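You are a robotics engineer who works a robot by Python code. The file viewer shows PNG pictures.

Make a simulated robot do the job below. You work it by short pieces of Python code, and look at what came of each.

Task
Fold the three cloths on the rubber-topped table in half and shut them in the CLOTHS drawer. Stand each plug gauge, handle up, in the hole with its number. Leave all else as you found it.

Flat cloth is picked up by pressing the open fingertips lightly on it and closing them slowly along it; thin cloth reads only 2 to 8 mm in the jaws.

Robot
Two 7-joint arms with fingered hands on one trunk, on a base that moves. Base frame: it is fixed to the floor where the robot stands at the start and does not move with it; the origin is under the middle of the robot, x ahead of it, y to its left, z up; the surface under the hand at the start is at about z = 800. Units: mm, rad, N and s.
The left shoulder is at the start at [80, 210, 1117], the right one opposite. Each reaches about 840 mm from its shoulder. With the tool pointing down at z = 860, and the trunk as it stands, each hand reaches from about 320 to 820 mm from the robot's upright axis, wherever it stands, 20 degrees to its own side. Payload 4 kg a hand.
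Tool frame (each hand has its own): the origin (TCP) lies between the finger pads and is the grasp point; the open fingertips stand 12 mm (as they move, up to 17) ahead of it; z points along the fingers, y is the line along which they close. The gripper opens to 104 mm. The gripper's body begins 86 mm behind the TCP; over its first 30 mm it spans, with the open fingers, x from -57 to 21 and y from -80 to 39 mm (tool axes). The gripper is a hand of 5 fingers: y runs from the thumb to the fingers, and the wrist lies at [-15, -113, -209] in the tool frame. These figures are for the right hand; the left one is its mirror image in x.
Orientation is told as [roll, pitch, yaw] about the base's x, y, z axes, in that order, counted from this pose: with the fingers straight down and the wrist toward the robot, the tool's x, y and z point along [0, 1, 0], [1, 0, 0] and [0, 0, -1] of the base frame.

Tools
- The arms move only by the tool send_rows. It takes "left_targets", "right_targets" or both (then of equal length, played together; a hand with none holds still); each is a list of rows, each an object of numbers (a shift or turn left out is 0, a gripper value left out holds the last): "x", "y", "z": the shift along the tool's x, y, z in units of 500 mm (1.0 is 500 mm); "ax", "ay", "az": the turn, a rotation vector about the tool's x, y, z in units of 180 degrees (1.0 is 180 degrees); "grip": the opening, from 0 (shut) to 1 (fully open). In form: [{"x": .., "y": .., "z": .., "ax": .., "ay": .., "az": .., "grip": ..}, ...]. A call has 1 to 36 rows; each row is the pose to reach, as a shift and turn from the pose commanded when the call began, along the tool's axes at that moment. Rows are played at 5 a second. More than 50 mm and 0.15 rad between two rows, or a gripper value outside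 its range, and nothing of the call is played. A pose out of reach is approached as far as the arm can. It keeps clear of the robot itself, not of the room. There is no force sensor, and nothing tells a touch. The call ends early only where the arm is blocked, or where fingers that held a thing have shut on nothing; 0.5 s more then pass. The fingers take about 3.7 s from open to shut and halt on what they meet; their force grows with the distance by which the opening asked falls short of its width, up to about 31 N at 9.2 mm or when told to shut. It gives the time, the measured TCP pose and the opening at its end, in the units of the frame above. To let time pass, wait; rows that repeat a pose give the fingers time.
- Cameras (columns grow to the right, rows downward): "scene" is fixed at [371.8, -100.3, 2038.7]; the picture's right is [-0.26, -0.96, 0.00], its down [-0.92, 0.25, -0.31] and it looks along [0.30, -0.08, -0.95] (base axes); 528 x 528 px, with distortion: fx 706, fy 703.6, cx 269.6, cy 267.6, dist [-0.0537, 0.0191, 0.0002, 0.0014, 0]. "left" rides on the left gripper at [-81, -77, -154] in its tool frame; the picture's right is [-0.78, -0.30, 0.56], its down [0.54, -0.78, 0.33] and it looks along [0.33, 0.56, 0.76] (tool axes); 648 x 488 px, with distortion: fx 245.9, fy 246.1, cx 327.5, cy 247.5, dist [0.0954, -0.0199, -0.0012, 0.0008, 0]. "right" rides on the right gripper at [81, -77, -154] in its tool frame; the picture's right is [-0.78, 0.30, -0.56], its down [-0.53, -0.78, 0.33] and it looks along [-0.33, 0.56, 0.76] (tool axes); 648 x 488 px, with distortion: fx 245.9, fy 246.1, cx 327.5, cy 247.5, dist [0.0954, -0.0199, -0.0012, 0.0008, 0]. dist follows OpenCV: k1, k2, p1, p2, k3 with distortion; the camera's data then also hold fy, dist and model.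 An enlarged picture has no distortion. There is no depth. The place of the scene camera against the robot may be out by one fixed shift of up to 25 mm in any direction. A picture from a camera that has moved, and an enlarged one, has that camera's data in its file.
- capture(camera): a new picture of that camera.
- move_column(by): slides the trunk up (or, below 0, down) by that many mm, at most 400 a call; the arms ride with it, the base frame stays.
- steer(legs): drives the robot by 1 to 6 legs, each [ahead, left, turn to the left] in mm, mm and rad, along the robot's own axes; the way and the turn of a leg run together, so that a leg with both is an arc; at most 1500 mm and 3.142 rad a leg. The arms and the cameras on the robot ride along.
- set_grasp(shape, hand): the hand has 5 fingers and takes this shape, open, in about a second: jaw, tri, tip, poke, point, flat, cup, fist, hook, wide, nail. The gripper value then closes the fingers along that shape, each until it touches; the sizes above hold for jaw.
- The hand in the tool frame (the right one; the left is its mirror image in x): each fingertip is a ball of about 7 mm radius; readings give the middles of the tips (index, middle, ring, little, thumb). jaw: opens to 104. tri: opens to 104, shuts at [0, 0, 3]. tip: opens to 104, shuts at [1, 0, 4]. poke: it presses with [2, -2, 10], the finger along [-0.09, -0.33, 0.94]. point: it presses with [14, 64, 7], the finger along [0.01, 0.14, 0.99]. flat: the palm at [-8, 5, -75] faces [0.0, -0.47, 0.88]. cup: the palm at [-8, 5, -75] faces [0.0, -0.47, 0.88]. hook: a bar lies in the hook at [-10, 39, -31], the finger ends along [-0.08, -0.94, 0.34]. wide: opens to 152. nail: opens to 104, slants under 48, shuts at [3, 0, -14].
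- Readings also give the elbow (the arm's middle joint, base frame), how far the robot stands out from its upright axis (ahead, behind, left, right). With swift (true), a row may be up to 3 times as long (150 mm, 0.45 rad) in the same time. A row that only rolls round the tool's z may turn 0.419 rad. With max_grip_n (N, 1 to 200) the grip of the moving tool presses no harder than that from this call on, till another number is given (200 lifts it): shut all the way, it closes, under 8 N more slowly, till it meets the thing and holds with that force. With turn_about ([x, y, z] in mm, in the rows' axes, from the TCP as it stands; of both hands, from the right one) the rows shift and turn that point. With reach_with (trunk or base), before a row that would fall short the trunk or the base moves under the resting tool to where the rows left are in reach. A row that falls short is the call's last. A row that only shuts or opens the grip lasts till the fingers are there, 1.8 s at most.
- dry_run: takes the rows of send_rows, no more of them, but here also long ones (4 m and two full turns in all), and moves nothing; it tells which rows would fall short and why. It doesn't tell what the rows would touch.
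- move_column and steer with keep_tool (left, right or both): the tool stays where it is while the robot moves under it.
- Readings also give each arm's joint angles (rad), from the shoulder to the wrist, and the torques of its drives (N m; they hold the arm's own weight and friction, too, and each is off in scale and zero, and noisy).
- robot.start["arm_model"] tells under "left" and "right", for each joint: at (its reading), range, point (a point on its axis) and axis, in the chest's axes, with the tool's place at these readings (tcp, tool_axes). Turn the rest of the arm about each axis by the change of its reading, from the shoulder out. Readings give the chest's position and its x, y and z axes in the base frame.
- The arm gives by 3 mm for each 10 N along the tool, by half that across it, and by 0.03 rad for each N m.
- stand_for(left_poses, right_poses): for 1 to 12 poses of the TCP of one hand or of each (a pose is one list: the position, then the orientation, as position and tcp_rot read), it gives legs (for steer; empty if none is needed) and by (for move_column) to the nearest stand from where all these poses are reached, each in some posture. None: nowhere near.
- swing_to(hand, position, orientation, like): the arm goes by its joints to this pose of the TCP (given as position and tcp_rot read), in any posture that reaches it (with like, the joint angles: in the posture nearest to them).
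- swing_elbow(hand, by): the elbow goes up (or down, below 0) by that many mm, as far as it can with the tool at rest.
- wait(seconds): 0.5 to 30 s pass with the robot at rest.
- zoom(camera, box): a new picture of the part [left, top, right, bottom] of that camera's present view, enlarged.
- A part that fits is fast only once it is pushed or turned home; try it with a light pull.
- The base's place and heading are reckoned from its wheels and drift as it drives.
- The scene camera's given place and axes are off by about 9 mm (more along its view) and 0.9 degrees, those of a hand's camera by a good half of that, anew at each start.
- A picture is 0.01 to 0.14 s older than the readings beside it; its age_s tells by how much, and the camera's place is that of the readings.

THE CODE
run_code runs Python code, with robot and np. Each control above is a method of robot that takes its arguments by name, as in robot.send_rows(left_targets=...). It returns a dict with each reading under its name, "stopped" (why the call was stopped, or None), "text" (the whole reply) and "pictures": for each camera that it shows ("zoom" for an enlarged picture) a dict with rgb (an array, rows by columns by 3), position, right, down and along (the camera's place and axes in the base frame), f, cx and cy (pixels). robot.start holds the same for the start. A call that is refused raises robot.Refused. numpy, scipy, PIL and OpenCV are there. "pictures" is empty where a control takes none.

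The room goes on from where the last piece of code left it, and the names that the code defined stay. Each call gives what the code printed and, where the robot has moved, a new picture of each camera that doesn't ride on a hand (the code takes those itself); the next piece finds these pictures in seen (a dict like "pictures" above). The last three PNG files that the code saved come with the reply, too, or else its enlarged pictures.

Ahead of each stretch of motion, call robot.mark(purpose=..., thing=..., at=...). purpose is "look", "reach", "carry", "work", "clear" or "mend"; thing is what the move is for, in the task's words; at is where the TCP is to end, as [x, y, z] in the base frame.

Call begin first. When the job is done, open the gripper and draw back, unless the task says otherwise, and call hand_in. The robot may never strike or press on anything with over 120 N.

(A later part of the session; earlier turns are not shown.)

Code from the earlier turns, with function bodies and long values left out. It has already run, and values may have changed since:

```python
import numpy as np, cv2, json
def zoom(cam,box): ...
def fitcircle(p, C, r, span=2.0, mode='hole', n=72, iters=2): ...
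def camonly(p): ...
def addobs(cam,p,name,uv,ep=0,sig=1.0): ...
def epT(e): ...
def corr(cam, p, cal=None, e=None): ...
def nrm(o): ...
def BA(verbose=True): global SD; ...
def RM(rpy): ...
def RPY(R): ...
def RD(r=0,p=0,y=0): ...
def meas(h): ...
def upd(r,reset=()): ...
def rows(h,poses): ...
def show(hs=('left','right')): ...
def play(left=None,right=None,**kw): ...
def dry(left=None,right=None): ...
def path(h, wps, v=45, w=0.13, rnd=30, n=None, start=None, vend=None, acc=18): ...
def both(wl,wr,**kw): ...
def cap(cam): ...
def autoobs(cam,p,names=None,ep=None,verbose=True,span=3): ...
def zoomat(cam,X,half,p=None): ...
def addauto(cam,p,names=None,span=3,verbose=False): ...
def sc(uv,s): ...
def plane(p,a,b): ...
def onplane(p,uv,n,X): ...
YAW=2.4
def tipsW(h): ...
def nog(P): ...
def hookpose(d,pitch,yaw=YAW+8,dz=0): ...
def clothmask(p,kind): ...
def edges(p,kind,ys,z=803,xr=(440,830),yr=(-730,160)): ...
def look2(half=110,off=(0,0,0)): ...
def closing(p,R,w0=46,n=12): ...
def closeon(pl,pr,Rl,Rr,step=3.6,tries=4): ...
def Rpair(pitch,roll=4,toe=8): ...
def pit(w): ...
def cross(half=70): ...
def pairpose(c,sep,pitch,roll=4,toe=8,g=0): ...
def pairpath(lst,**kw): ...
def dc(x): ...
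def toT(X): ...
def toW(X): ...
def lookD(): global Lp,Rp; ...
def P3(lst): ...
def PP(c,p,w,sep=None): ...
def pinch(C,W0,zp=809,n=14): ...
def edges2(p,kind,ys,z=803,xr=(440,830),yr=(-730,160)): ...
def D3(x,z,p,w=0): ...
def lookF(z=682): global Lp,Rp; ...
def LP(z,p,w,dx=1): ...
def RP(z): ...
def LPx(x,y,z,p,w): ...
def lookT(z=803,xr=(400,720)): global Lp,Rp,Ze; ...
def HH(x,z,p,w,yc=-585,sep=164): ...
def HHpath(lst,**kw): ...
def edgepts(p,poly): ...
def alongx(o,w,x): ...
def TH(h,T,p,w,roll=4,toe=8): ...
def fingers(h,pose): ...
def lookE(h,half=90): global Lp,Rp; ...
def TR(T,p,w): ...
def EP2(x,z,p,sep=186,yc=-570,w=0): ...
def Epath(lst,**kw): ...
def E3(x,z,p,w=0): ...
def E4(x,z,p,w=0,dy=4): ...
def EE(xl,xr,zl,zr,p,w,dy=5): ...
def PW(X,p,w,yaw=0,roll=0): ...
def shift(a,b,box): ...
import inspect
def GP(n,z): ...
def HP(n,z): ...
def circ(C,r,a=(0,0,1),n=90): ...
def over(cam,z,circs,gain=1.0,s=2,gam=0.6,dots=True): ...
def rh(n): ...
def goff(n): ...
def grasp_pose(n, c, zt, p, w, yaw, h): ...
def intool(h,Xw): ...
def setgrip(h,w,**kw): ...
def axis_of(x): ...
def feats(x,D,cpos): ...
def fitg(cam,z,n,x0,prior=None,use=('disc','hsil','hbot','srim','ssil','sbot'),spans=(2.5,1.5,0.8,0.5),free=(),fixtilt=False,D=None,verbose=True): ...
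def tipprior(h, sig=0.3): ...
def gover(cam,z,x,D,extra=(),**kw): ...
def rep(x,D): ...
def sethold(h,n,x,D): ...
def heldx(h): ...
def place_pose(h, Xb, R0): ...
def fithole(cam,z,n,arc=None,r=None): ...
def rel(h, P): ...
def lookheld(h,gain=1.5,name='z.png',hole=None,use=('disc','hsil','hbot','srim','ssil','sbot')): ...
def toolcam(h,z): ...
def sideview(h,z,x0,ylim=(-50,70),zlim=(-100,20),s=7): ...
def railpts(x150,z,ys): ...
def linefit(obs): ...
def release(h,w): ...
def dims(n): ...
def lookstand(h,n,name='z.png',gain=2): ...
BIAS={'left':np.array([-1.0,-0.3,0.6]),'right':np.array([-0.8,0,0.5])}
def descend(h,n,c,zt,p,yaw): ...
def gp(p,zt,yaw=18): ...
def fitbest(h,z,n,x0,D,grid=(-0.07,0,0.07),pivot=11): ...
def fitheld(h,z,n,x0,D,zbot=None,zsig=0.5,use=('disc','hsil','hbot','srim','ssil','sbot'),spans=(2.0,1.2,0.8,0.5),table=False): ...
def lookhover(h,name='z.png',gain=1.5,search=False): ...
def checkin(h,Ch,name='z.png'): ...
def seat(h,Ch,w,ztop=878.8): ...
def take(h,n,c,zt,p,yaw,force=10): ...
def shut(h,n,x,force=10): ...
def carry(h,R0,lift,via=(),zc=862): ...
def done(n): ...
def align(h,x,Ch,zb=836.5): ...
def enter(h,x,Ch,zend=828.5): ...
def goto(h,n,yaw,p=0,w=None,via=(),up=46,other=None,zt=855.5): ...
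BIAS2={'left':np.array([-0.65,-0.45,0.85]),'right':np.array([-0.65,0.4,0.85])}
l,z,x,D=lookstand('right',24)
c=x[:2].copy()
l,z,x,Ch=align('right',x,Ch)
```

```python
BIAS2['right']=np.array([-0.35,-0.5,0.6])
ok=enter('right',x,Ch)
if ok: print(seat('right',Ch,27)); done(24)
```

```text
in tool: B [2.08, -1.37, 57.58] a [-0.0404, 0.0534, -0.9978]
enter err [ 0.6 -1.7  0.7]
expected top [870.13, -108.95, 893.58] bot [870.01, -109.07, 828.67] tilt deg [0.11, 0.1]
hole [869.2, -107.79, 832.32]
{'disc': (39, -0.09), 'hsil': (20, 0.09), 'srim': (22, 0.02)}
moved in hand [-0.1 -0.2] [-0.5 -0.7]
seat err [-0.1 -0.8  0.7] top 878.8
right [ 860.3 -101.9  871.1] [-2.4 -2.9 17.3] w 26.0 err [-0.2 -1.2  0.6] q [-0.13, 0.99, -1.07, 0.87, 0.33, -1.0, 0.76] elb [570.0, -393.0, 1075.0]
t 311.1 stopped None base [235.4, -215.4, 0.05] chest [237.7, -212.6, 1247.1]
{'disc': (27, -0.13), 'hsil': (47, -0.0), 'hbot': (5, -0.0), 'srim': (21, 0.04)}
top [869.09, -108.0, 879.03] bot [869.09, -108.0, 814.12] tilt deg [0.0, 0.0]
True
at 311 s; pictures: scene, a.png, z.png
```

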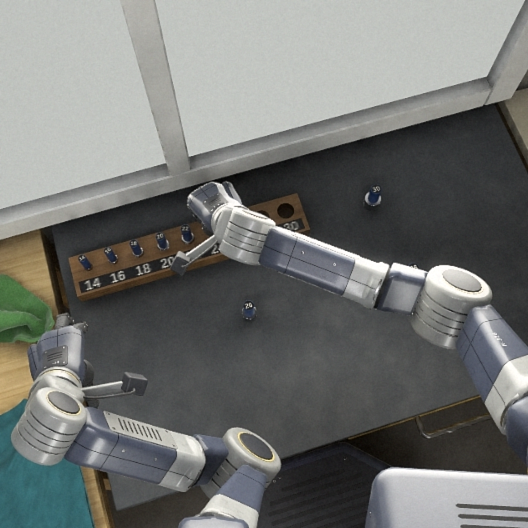

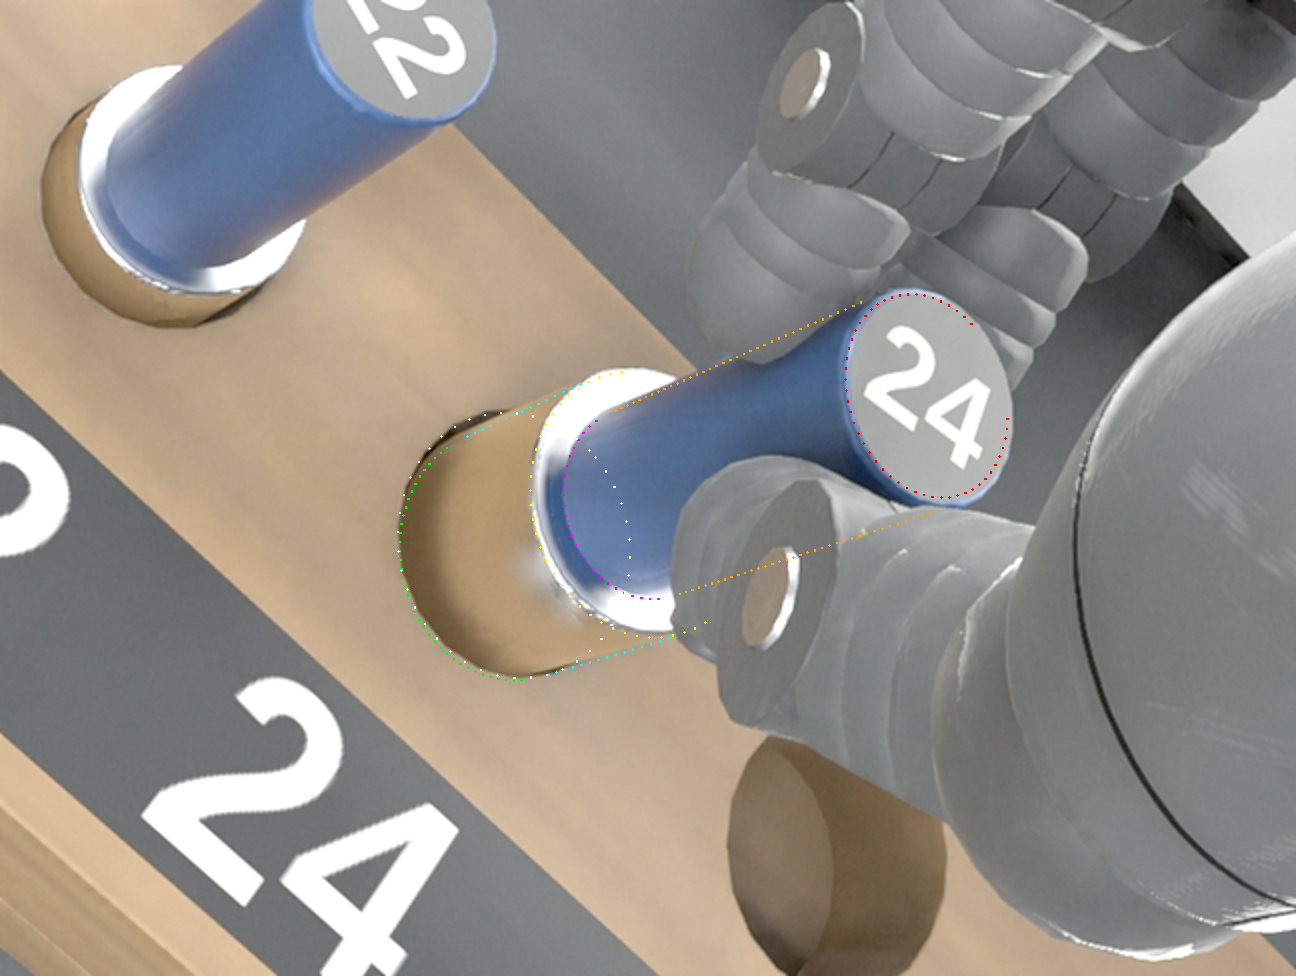

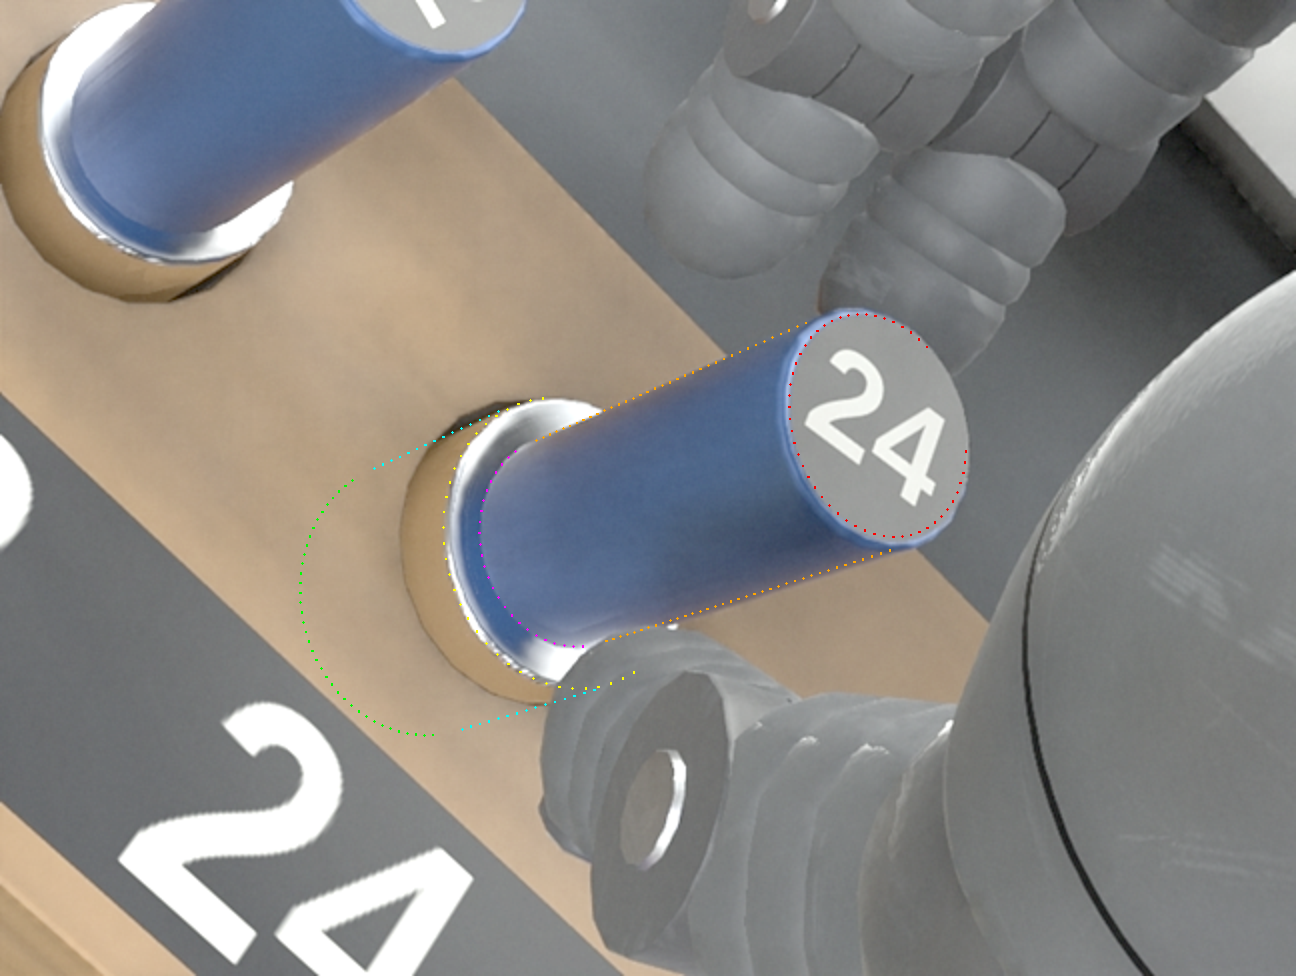

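```python
BIAS['right']=np.array([-0.5,-0.6,0.6])
c=goto('right',26,22,p=-4,up=48)
```

```text
9 every row is in reach

right [ 701.7 -131.4  883.9] [-0.1 -4.1 24.4] w 26.0 err [-0.4 -1.7  0.1] q [0.25, 0.66, -1.32, 1.64, 0.14, -1.27, 0.81] elb [498.0, -474.0, 1007.0]
t 313.4 stopped None base [235.4, -215.4, 0.05] chest [237.1, -212.9, 1246.2]
[[9.2, 20.1, 4.1], [-8.6, 21.8, 4.9], [-25.0, -6.7, -56.1], [-36.9, -7.5, -61.9], [0.5, -20.6, 3.4]]
{'disc': (50, 0.01), 'hsil': (51, 0.0), 'hbot': (10, 0.08), 'srim': (28, 0.01), 'ssil': (12, 0.07), 'sbot': (38, -0.01)}
d [0.04, -0.0] {'rd': 8.38, 'rh': 8.93, 'Lh': 40.66, 'L': 64.73, 'rs': 13.0, 'rr': 12.91}
at 313 s; pictures: scene, z.png
```

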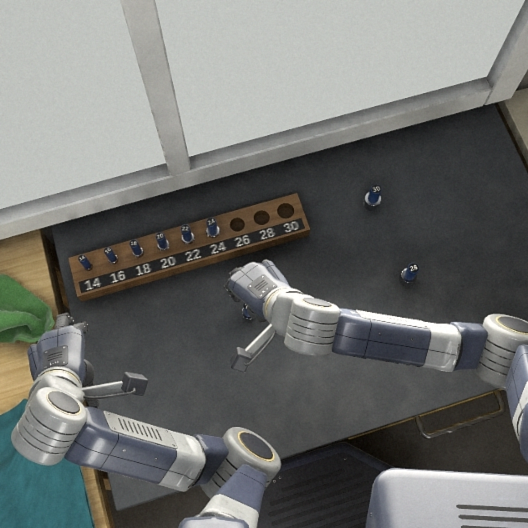

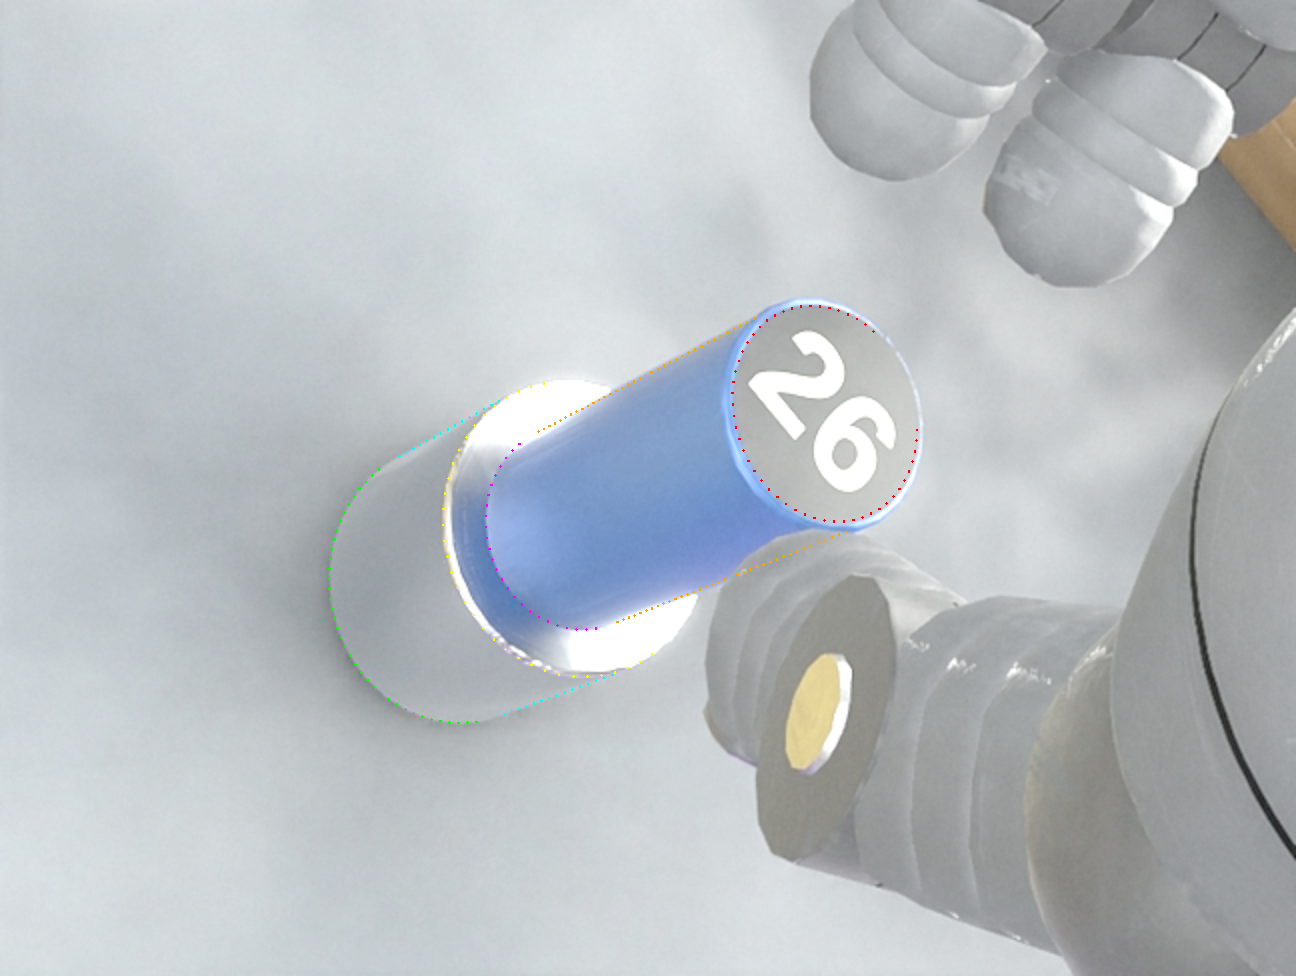

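```python
exec(inspect.getsource(take).replace("-0.2 if h=='left' else 0.2","-0.2"))
BIAS['right']=np.array([-0.5,-0.8,0.6])
x=take('right',26,c,855.5,-4,22,force=12)
```

```text
{'disc': (41, 0.0), 'hsil': (53, -0.06), 'hbot': (2, 0.24), 'srim': (27, -0.05), 'ssil': (14, 0.09), 'sbot': (35, -0.01)}
err [-0.6 -1.5  0.1] want [-0.2  0.9  3.4] is [0.5 1.2 3. ] [[9.2, 20.1, 4.1], [-8.6, 21.8, 4.9], [-25.0, -6.7, -56.1], [-36.9, -7.5, -61.9], [0.5, -20.6, 3.4]]
right [ 701.2 -130.6  858.3] [-0.1 -4.1 24.4] w 9.2 err [-0.5 -1.5  0.3] q [0.26, 0.62, -1.34, 1.59, 0.1, -1.2, 0.82] elb [487.0, -474.0, 999.0]
t 316.1 stopped None base [235.4, -215.4, 0.05] chest [237.2, -212.9, 1246.1]
[[9.0, 9.0, 4.2], [-8.1, 12.1, 4.2], [-25.6, -7.4, -60.1], [-36.4, -7.0, -66.3], [0.3, -15.5, 2.8]]
{'disc': (30, -0.02), 'hsil': (15, -0.03), 'hbot': (6, 0.04), 'srim': (17, -0.15), 'ssil': (15, -0.08), 'sbot': (37, 0.01)}
{'disc': (39, -0.01), 'hsil': (28, 0.0), 'hbot': (3, -0.03), 'srim': (29, -0.0), 'ssil': (10, 0.07), 'sbot': (36, 0.0)}
dr [ 0.  0. -0.  0.] tips [-1.6 -0.2]
top [706.75, -134.89, 866.95] bot [707.98, -134.28, 802.24] tilt deg [-1.09, -0.54]
in tool: B [0.99, -3.27, 56.23] a [-0.0026, 0.05, -0.9987]
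at 316 s; pictures: scene, z.png
```

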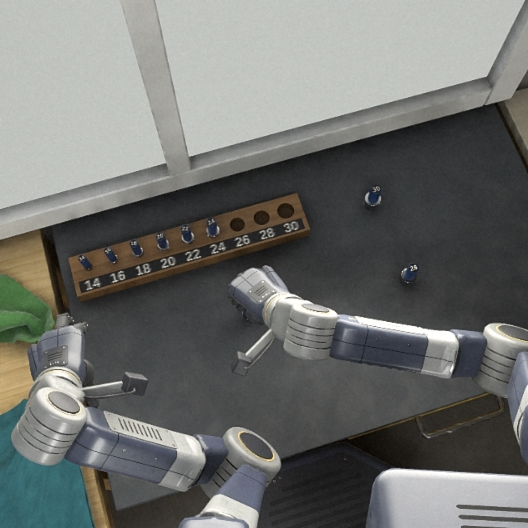

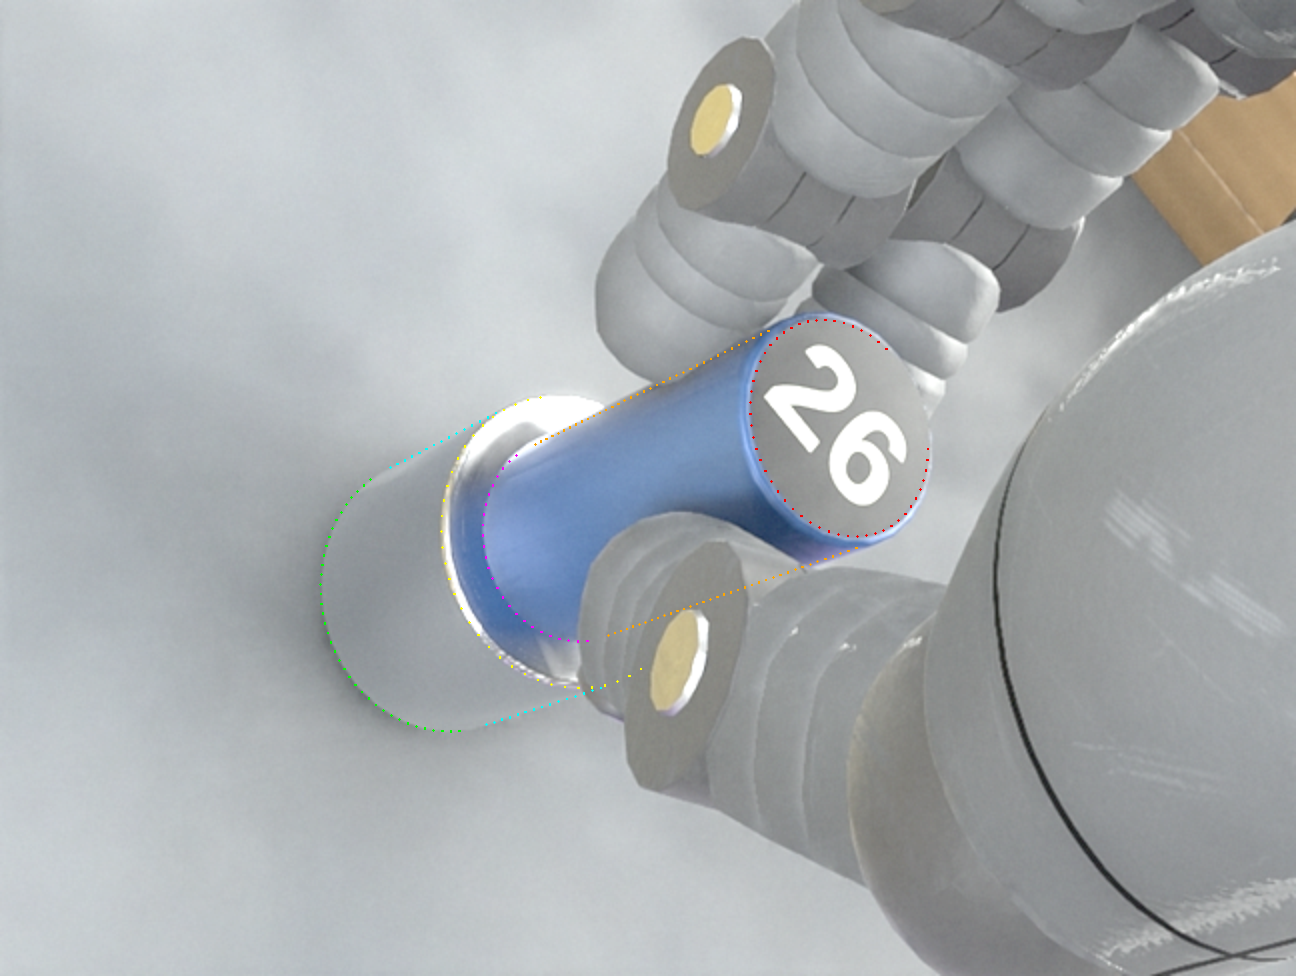

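```python
exec(inspect.getsource(carry).replace("else np.zeros(3)","else np.array([-0.9,0,0])"))
l,z,x,Ch=carry('right',RD(0,-4,YAW+15),np.array([3,-1,60]))
```

```text
10 rows; clearance (23.2, 24) every row is in reach
rig
right [ 866.3 -148.8  896.2] [-0.1 -3.  17.2] w 9.5 err [ 0.3 -1.5  0.7] q [0.05, 0.97, -1.08, 1.05, 0.4, -1.05, 0.67] elb [567.0, -438.0, 1070.0]
t 318.6 stopped None base [235.4, -215.4, 0.05] chest [237.9, -212.8, 1246.5]
[[8.7, 7.6, 3.1], [-7.8, 13.3, 5.2], [-25.5, -4.2, -65.9], [-37.0, -4.7, -70.7], [1.1, -12.6, 1.7]]
expected top [871.9, -154.4, 904.87] bot [872.02, -154.3, 840.14] tilt deg [-0.1, -0.09]
{'disc': (27, -0.1), 'hsil': (21, -0.03), 'hbot': (7, 0.15), 'srim': (21, 0.04), 'ssil': (14, -0.07), 'sbot': (26, -0.07)}
{'disc': (40, 0.01), 'hsil': (20, -0.03), 'hbot': (8, 0.19), 'srim': (22, 0.04), 'ssil': (14, 0.07), 'sbot': (38, -0.04)}
dr [ 0.  -0.1  0.  -0.1] tips [-2.   0.9]
top [871.81, -156.27, 904.58] bot [870.93, -153.82, 839.9] tilt deg [0.78, -2.17]
hole 26 d [-0.54, 0.21] r 13.55 inl 54 / 54
hole - foot [0.6 0.3]
at 319 s; pictures: scene, z.png
```

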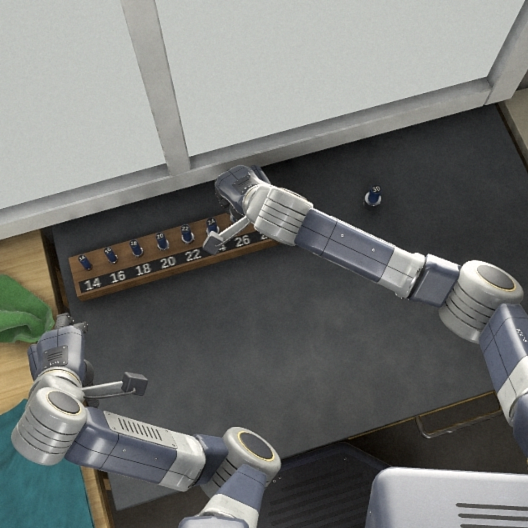

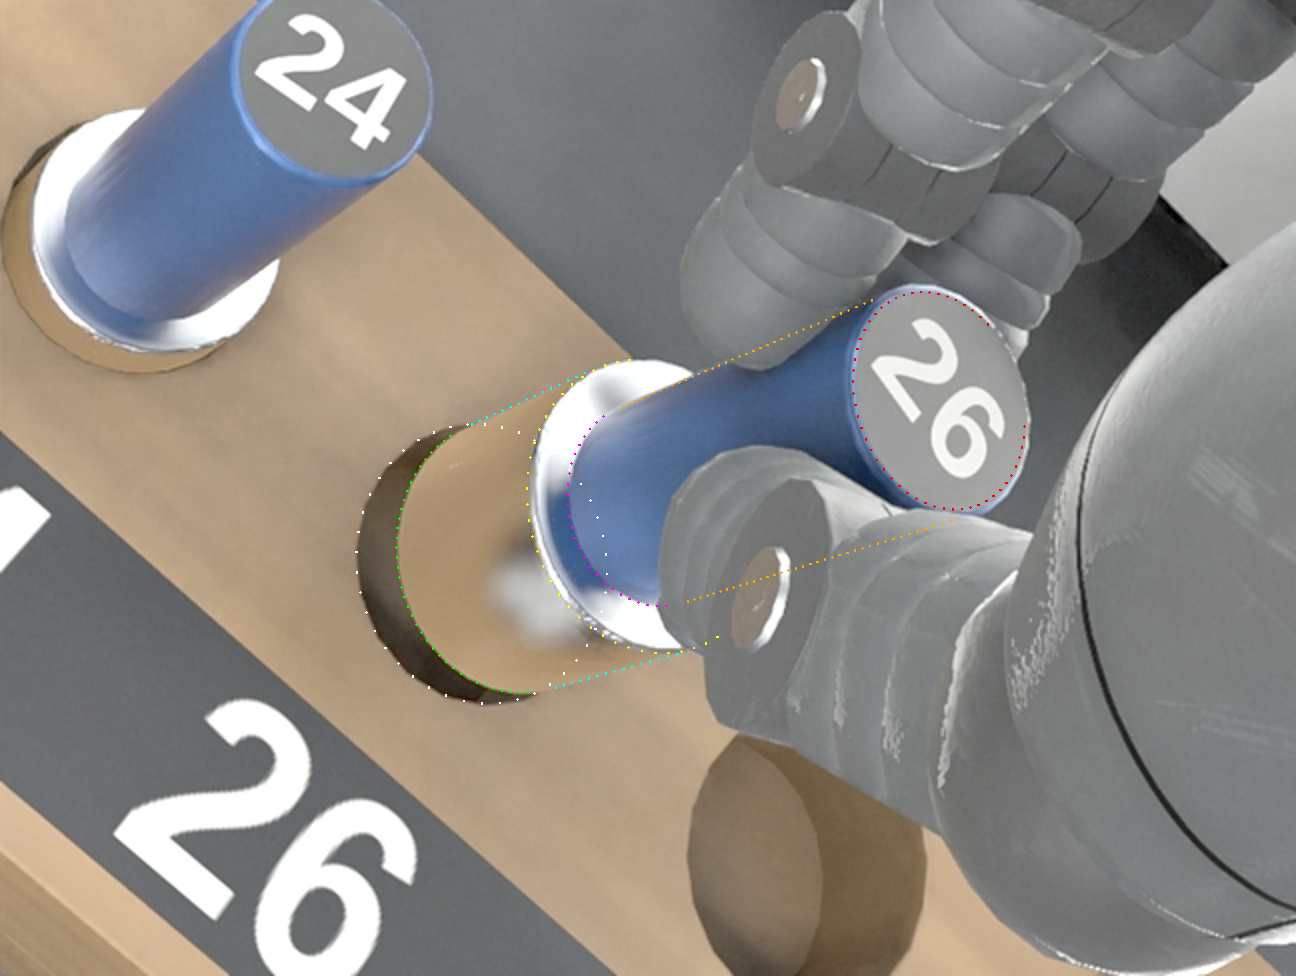

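```python
BIAS2['right']=np.array([0.05,-1.25,0.6])
ok=enter('right',x,Ch)
if ok: print(seat('right',Ch,28)); done(26)
```

```text
in tool: B [1.76, -4.19, 56.42] a [-0.0417, 0.0543, -0.9977]
enter err [ 0.2 -0.9  0.2]
expected top [871.62, -153.14, 892.81] bot [871.65, -153.26, 828.08] tilt deg [-0.02, 0.1]
hole [871.5, -153.51, 832.33]
{'disc': (37, -0.03), 'hsil': (13, 0.0), 'srim': (21, 0.01)}
moved in hand [ 0.2 -0.5] [-0.5  0.5]
seat err [-0.1 -1.2  1. ] top 879.6
right [ 865.7 -146.7  871.1] [-2.5 -3.2 17.3] w 28.6 err [-0.2 -1.4  0.9] q [0.02, 0.95, -1.1, 0.99, 0.34, -1.01, 0.7] elb [563.0, -429.0, 1064.0]
t 322.8 stopped None base [235.4, -215.4, 0.05] chest [237.7, -212.8, 1246.5]
{'disc': (21, -0.01), 'hsil': (43, 0.04), 'hbot': (0, -0.38), 'srim': (9, 0.21)}
top [871.44, -153.67, 880.36] bot [871.44, -153.67, 815.63] tilt deg [-0.0, 0.0]
True
at 323 s; pictures: scene, a.png, z.png
```

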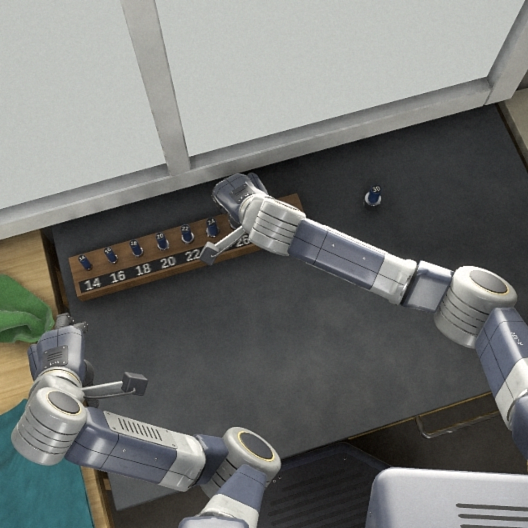

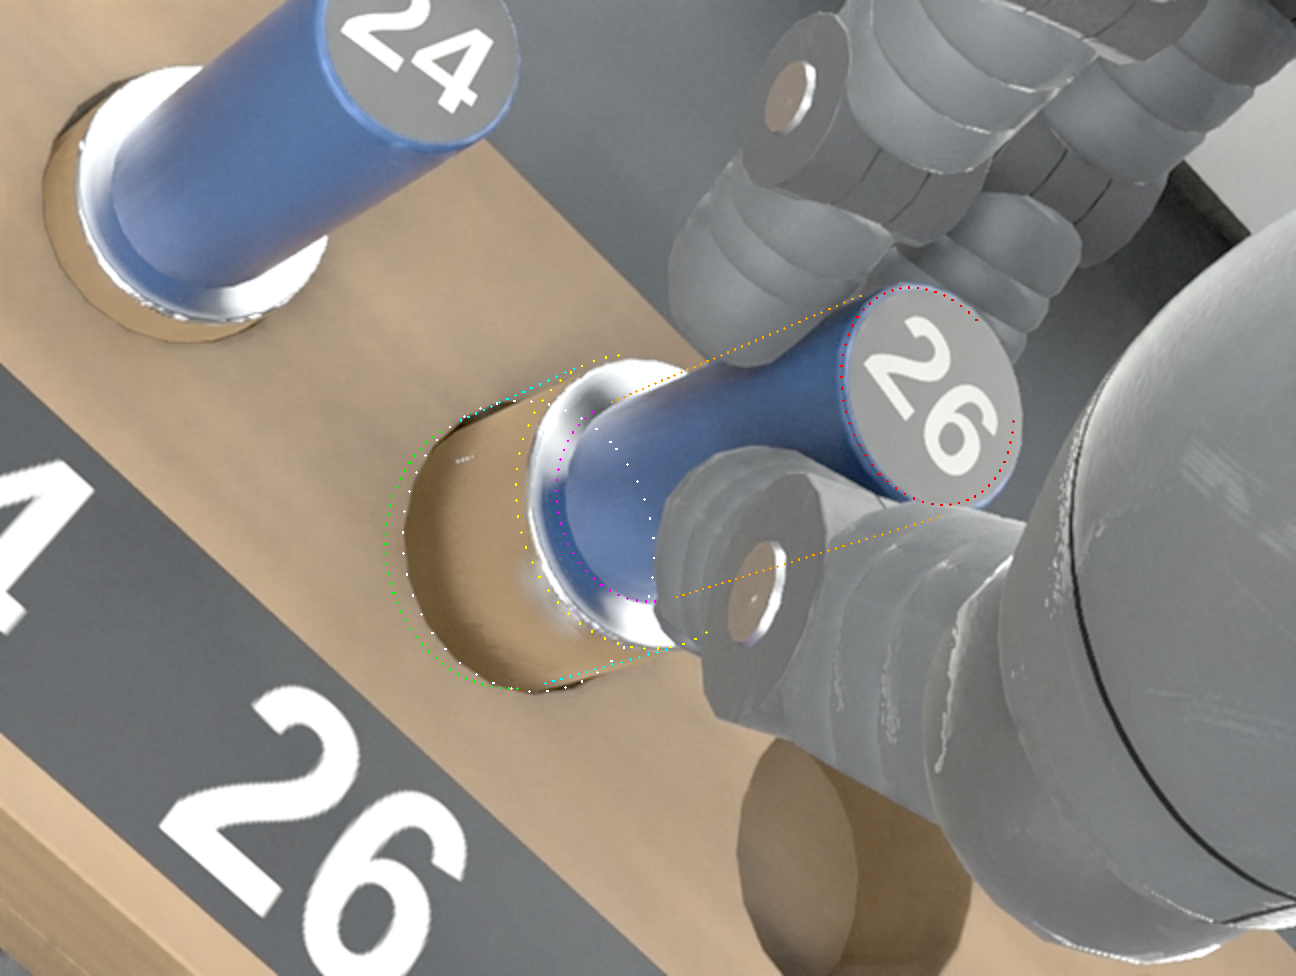

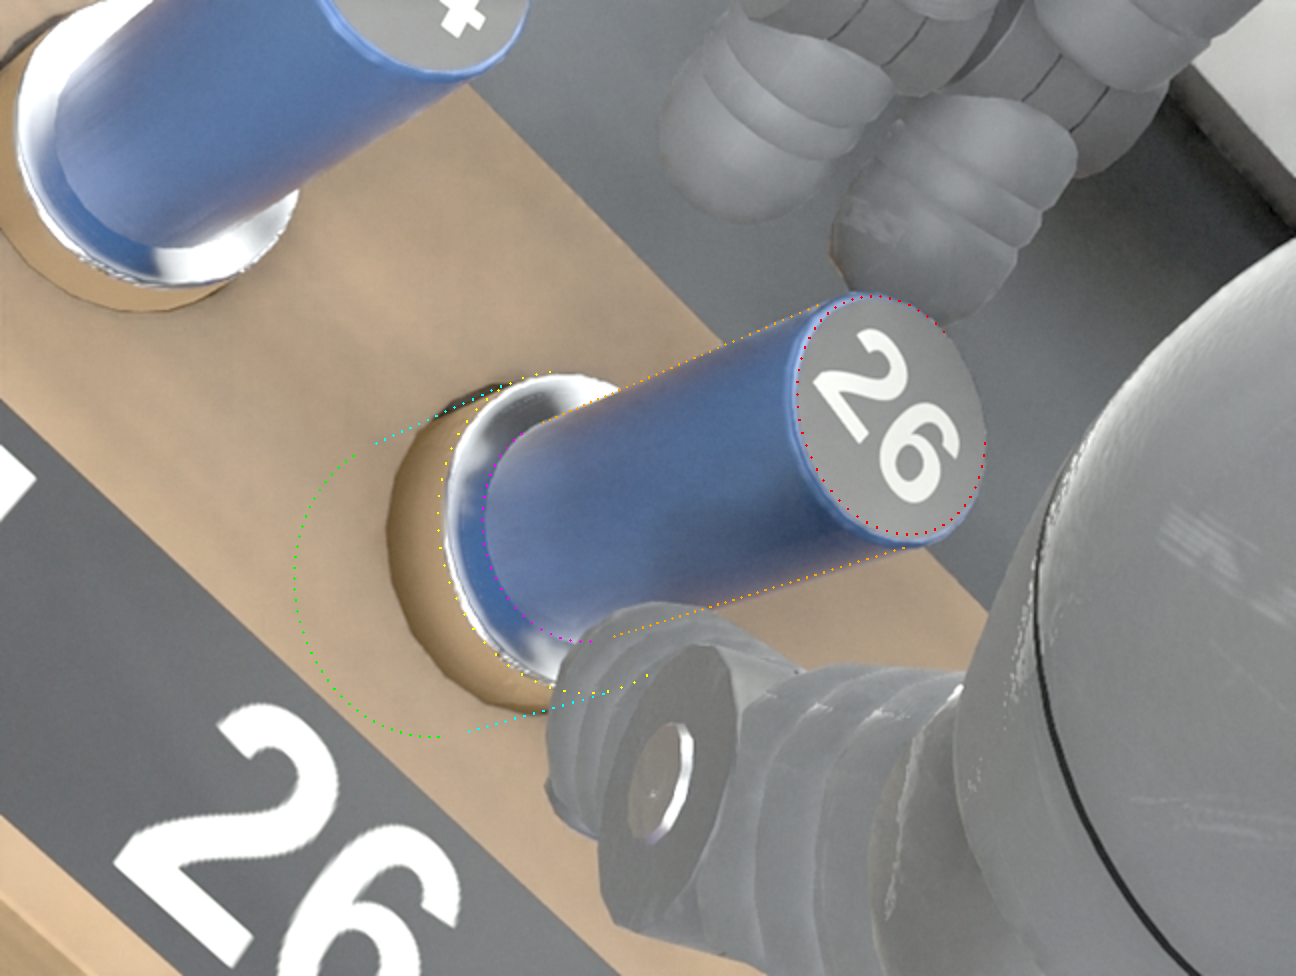

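```python
BIAS['right']=np.array([-0.5,-0.9,0.5])
c=goto('right',28,5,p=-4,up=48)
```

```text
13 every row is in reach

right [ 696.7 -421.3  884.3] [ 0.  -3.8  7.5] w 28.0 err [-0.6 -1.   0.3] q [1.61, 0.39, -1.68, 1.98, 0.31, -1.2, 0.15] elb [306.0, -536.0, 970.0]
t 326.4 stopped None base [235.4, -215.4, 0.05] chest [236.6, -213.7, 1246.1]
[[9.1, 21.8, 3.7], [-8.4, 20.3, 3.3], [-25.3, -6.6, -56.5], [-37.5, -9.8, -61.0], [0.2, -22.4, 2.6]]
{'disc': (48, -0.0), 'hsil': (26, -0.04), 'hbot': (3, -0.22), 'srim': (32, 0.01), 'ssil': (11, 0.14), 'sbot': (35, 0.0)}
d [-0.27, -0.23] {'rd': 8.73, 'rh': 9.34, 'Lh': 40.62, 'L': 64.68, 'rs': 14.0, 'rr': 13.94}
at 326 s; pictures: scene, z.png
```

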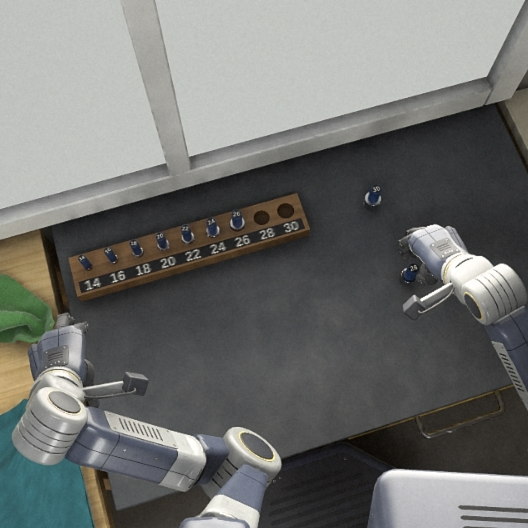

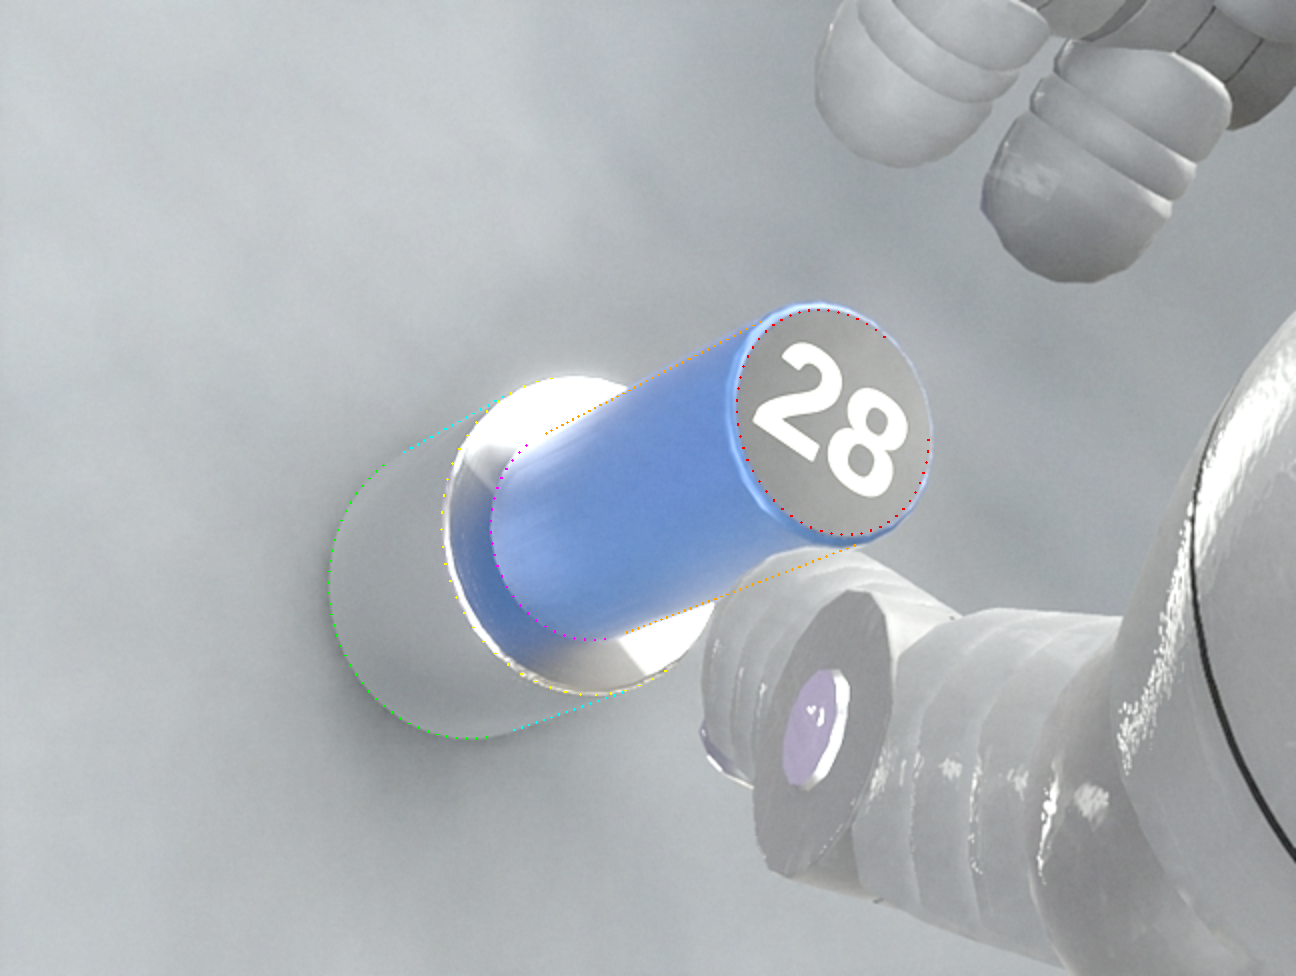

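```python
cc=c+0.5*(RD(0,0,YAW+5)@[1,0,0])[:2]   # a little toward the middle finger
x=take('right',28,cc,855.5,-4,5,force=12)
```

```text
{'disc': (42, -0.01), 'hsil': (17, -0.14), 'hbot': (0, 0.29), 'srim': (26, -0.01), 'ssil': (7, 0.08), 'sbot': (35, 0.0)}
err [-0.5 -1.6  0.2] want [-0.2  0.9  3.4] is [-0.   0.8  3.1] [[9.1, 21.8, 3.7], [-8.4, 20.3, 3.3], [-25.3, -6.6, -56.5], [-37.5, -9.8, -61.0], [0.2, -22.4, 2.6]]
right [ 696.1 -420.7  858.7] [ 0.  -3.9  7.5] w 12.0 err [-0.6 -1.1  0.5] q [1.67, 0.44, -1.81, 1.93, 0.3, -1.09, 0.21] elb [298.0, -551.1, 977.0]
t 329.2 stopped None base [235.4, -215.4, 0.05] chest [236.6, -213.7, 1246.1]
[[7.8, 9.2, 3.5], [-8.5, 15.1, 4.3], [-24.7, -7.3, -59.7], [-36.5, -7.5, -66.1], [0.5, -13.7, 2.7]]
{'disc': (31, -0.01), 'hsil': (8, -0.36), 'hbot': (3, 0.08), 'srim': (20, -0.14), 'ssil': (12, 0.03), 'sbot': (34, 0.01)}
{'disc': (43, -0.0), 'hsil': (22, -0.0), 'hbot': (1, 0.15), 'srim': (29, -0.0), 'ssil': (10, 0.09), 'sbot': (34, -0.0)}
dr [ 0.1  0.1 -0.1 -0. ] tips [-2.  -0.1]
top [701.08, -426.77, 866.88] bot [701.51, -425.89, 802.2] tilt deg [-0.38, -0.78]
in tool: B [-0.65, -2.43, 56.6] a [-0.0123, 0.0598, -0.9981]
at 329 s; pictures: scene, z.png
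```

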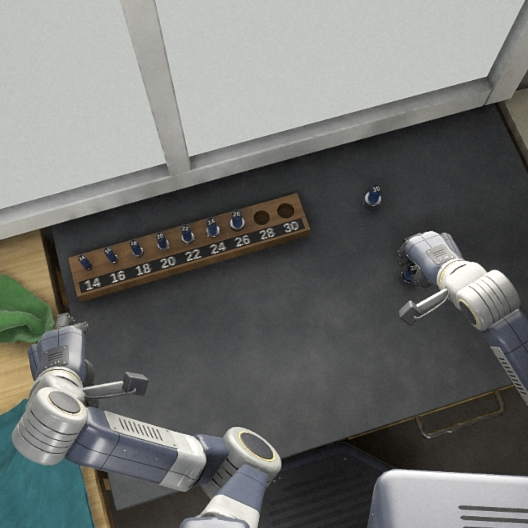

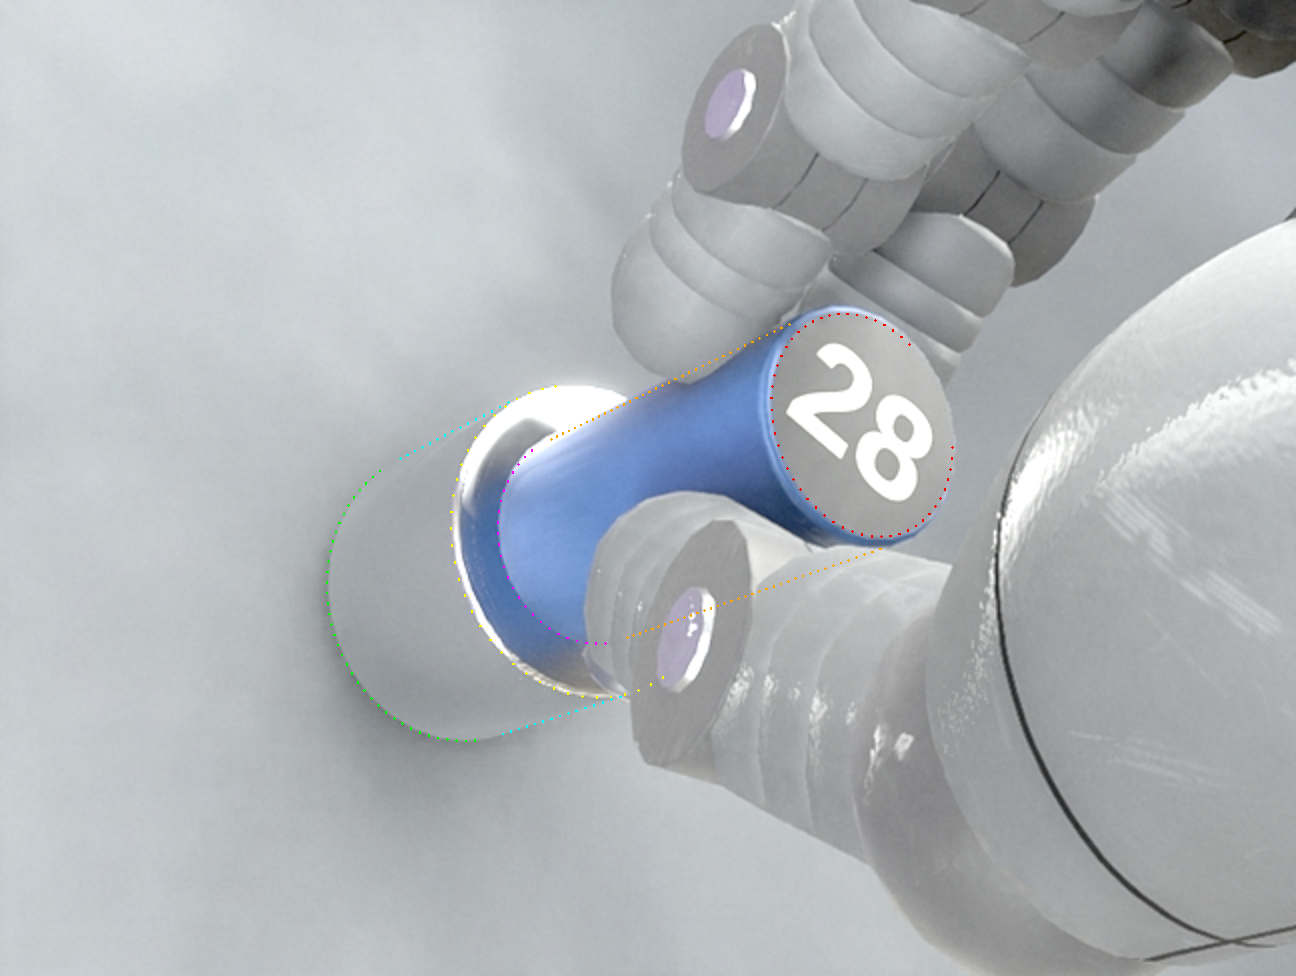

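```python
BIAS['right']=np.array([-0.1,-1.2,0.6])
l,z,x,Ch=carry('right',RD(0,-4,YAW+12),np.array([2,3,60]))
```

```text
13 rows; clearance (21.9, 26) every row is in reach
rig
right [ 866.4 -192.   896.2] [-0.8 -3.2 14.1] w 11.2 err [ 0.4 -0.9  0.4] q [0.17, 0.93, -1.11, 1.15, 0.38, -1.09, 0.68] elb [557.0, -466.0, 1062.0]
t 332.3 stopped None base [235.4, -215.4, 0.05] chest [237.9, -213.0, 1247.0]
[[8.4, 9.1, 3.0], [-8.9, 16.4, 3.6], [-24.6, -4.7, -66.5], [-36.5, -6.3, -70.9], [-0.1, -12.3, 2.7]]
expected top [873.6, -199.33, 904.49] bot [873.39, -199.47, 839.81] tilt deg [0.19, 0.12]
{'disc': (25, -0.14), 'hsil': (15, -0.13), 'hbot': (2, -0.01), 'srim': (22, 0.03), 'ssil': (11, -0.03), 'sbot': (25, -0.02)}
{'disc': (44, -0.01), 'hsil': (23, -0.0), 'hbot': (1, -0.43), 'srim': (20, 0.03), 'ssil': (17, 0.04), 'sbot': (37, -0.03)}
dr [ 0.1 -0.  -0.  -0.1] tips [-2.4  0.2]
top [874.5, -199.16, 904.24] bot [873.23, -199.77, 839.57] tilt deg [1.12, 0.54]
hole 28 d [-0.25, -0.09] r 14.55 inl 54 / 54
hole - foot [0.5 0. ]
at 332 s; pictures: scene, z.png
```

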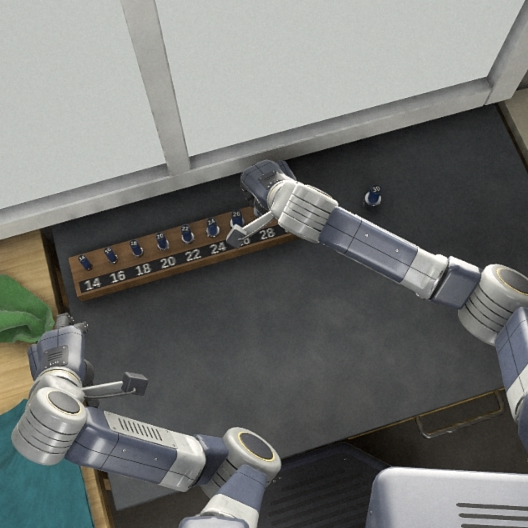

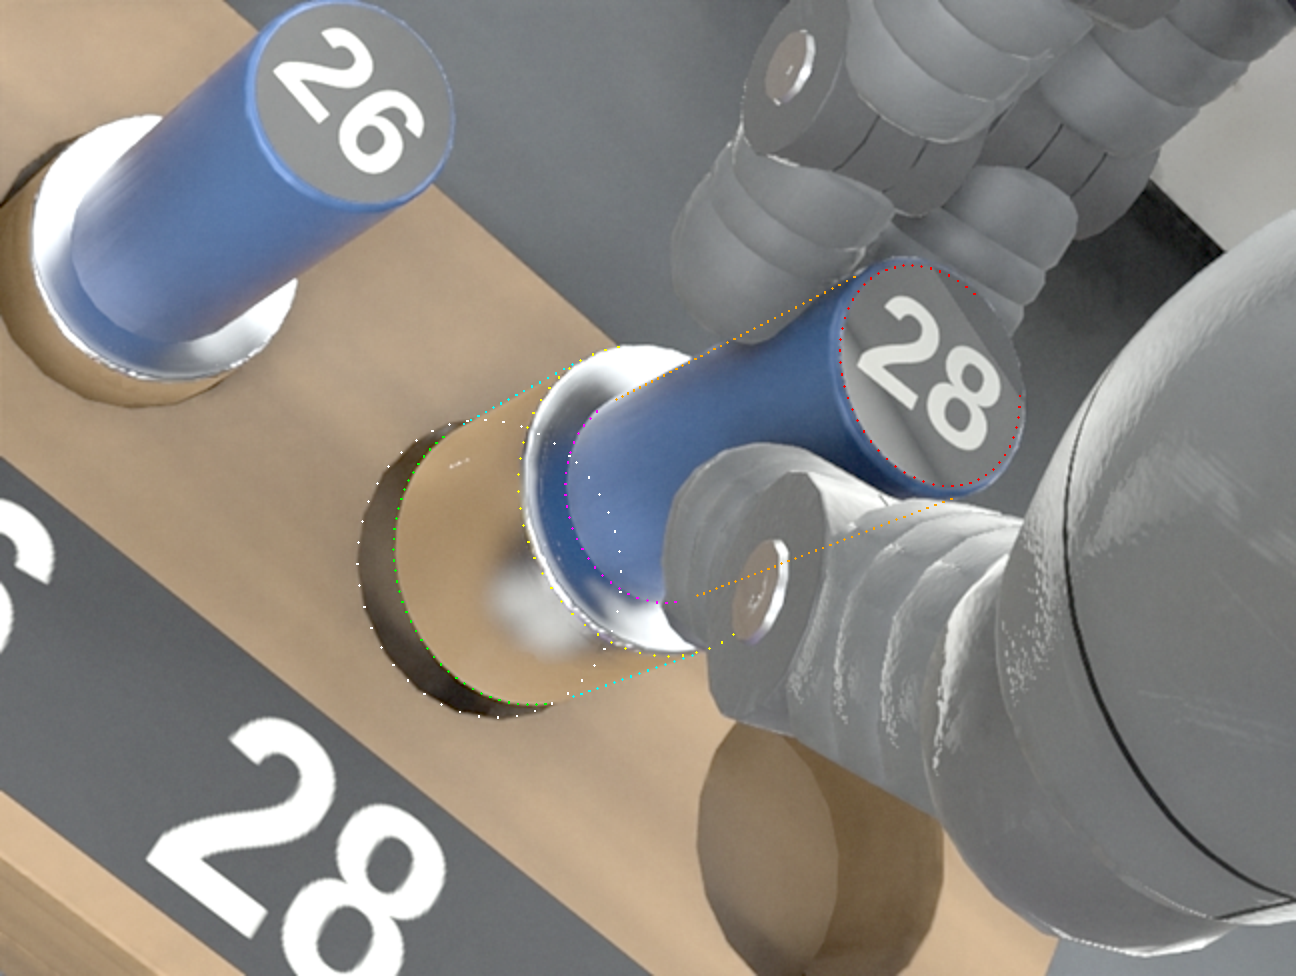

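```python
BIAS2['right']=np.array([0.1,-1.1,0.5])
ok=enter('right',x,Ch)
if ok: print(seat('right',Ch,29)); done(28)
```

```text
in tool: B [-0.9, -2.66, 56.84] a [-0.009, 0.0773, -0.997]
enter err [ 0.  -0.9 -0.4]
expected top [873.64, -199.51, 892.27] bot [873.74, -199.46, 827.59] tilt deg [-0.09, -0.05]
hole [873.76, -199.75, 832.33]
{'disc': (40, -0.08), 'hsil': (11, -0.04), 'srim': (24, 0.02)}
moved in hand [-0.1 -0.5] [-0.7  0.5]
seat err [-0.2 -0.9  0.5] top 879.8
right [ 865.4 -192.2  871.6] [-0.5 -4.5 14.4] w 30.2 err [-0.3 -0.5  0.4] q [0.18, 0.88, -1.12, 1.13, 0.32, -1.01, 0.69] elb [546.0, -466.0, 1050.0]
t 336.4 stopped None base [235.4, -215.4, 0.05] chest [237.6, -213.0, 1247.0]
{'disc': (34, 0.02), 'hsil': (48, -0.02), 'hbot': (0, None), 'srim': (19, 0.06)}
top [873.65, -199.96, 878.76] bot [873.65, -199.96, 814.08] tilt deg [0.0, 0.0]
True
at 336 s; pictures: scene, a.png, z.png
```

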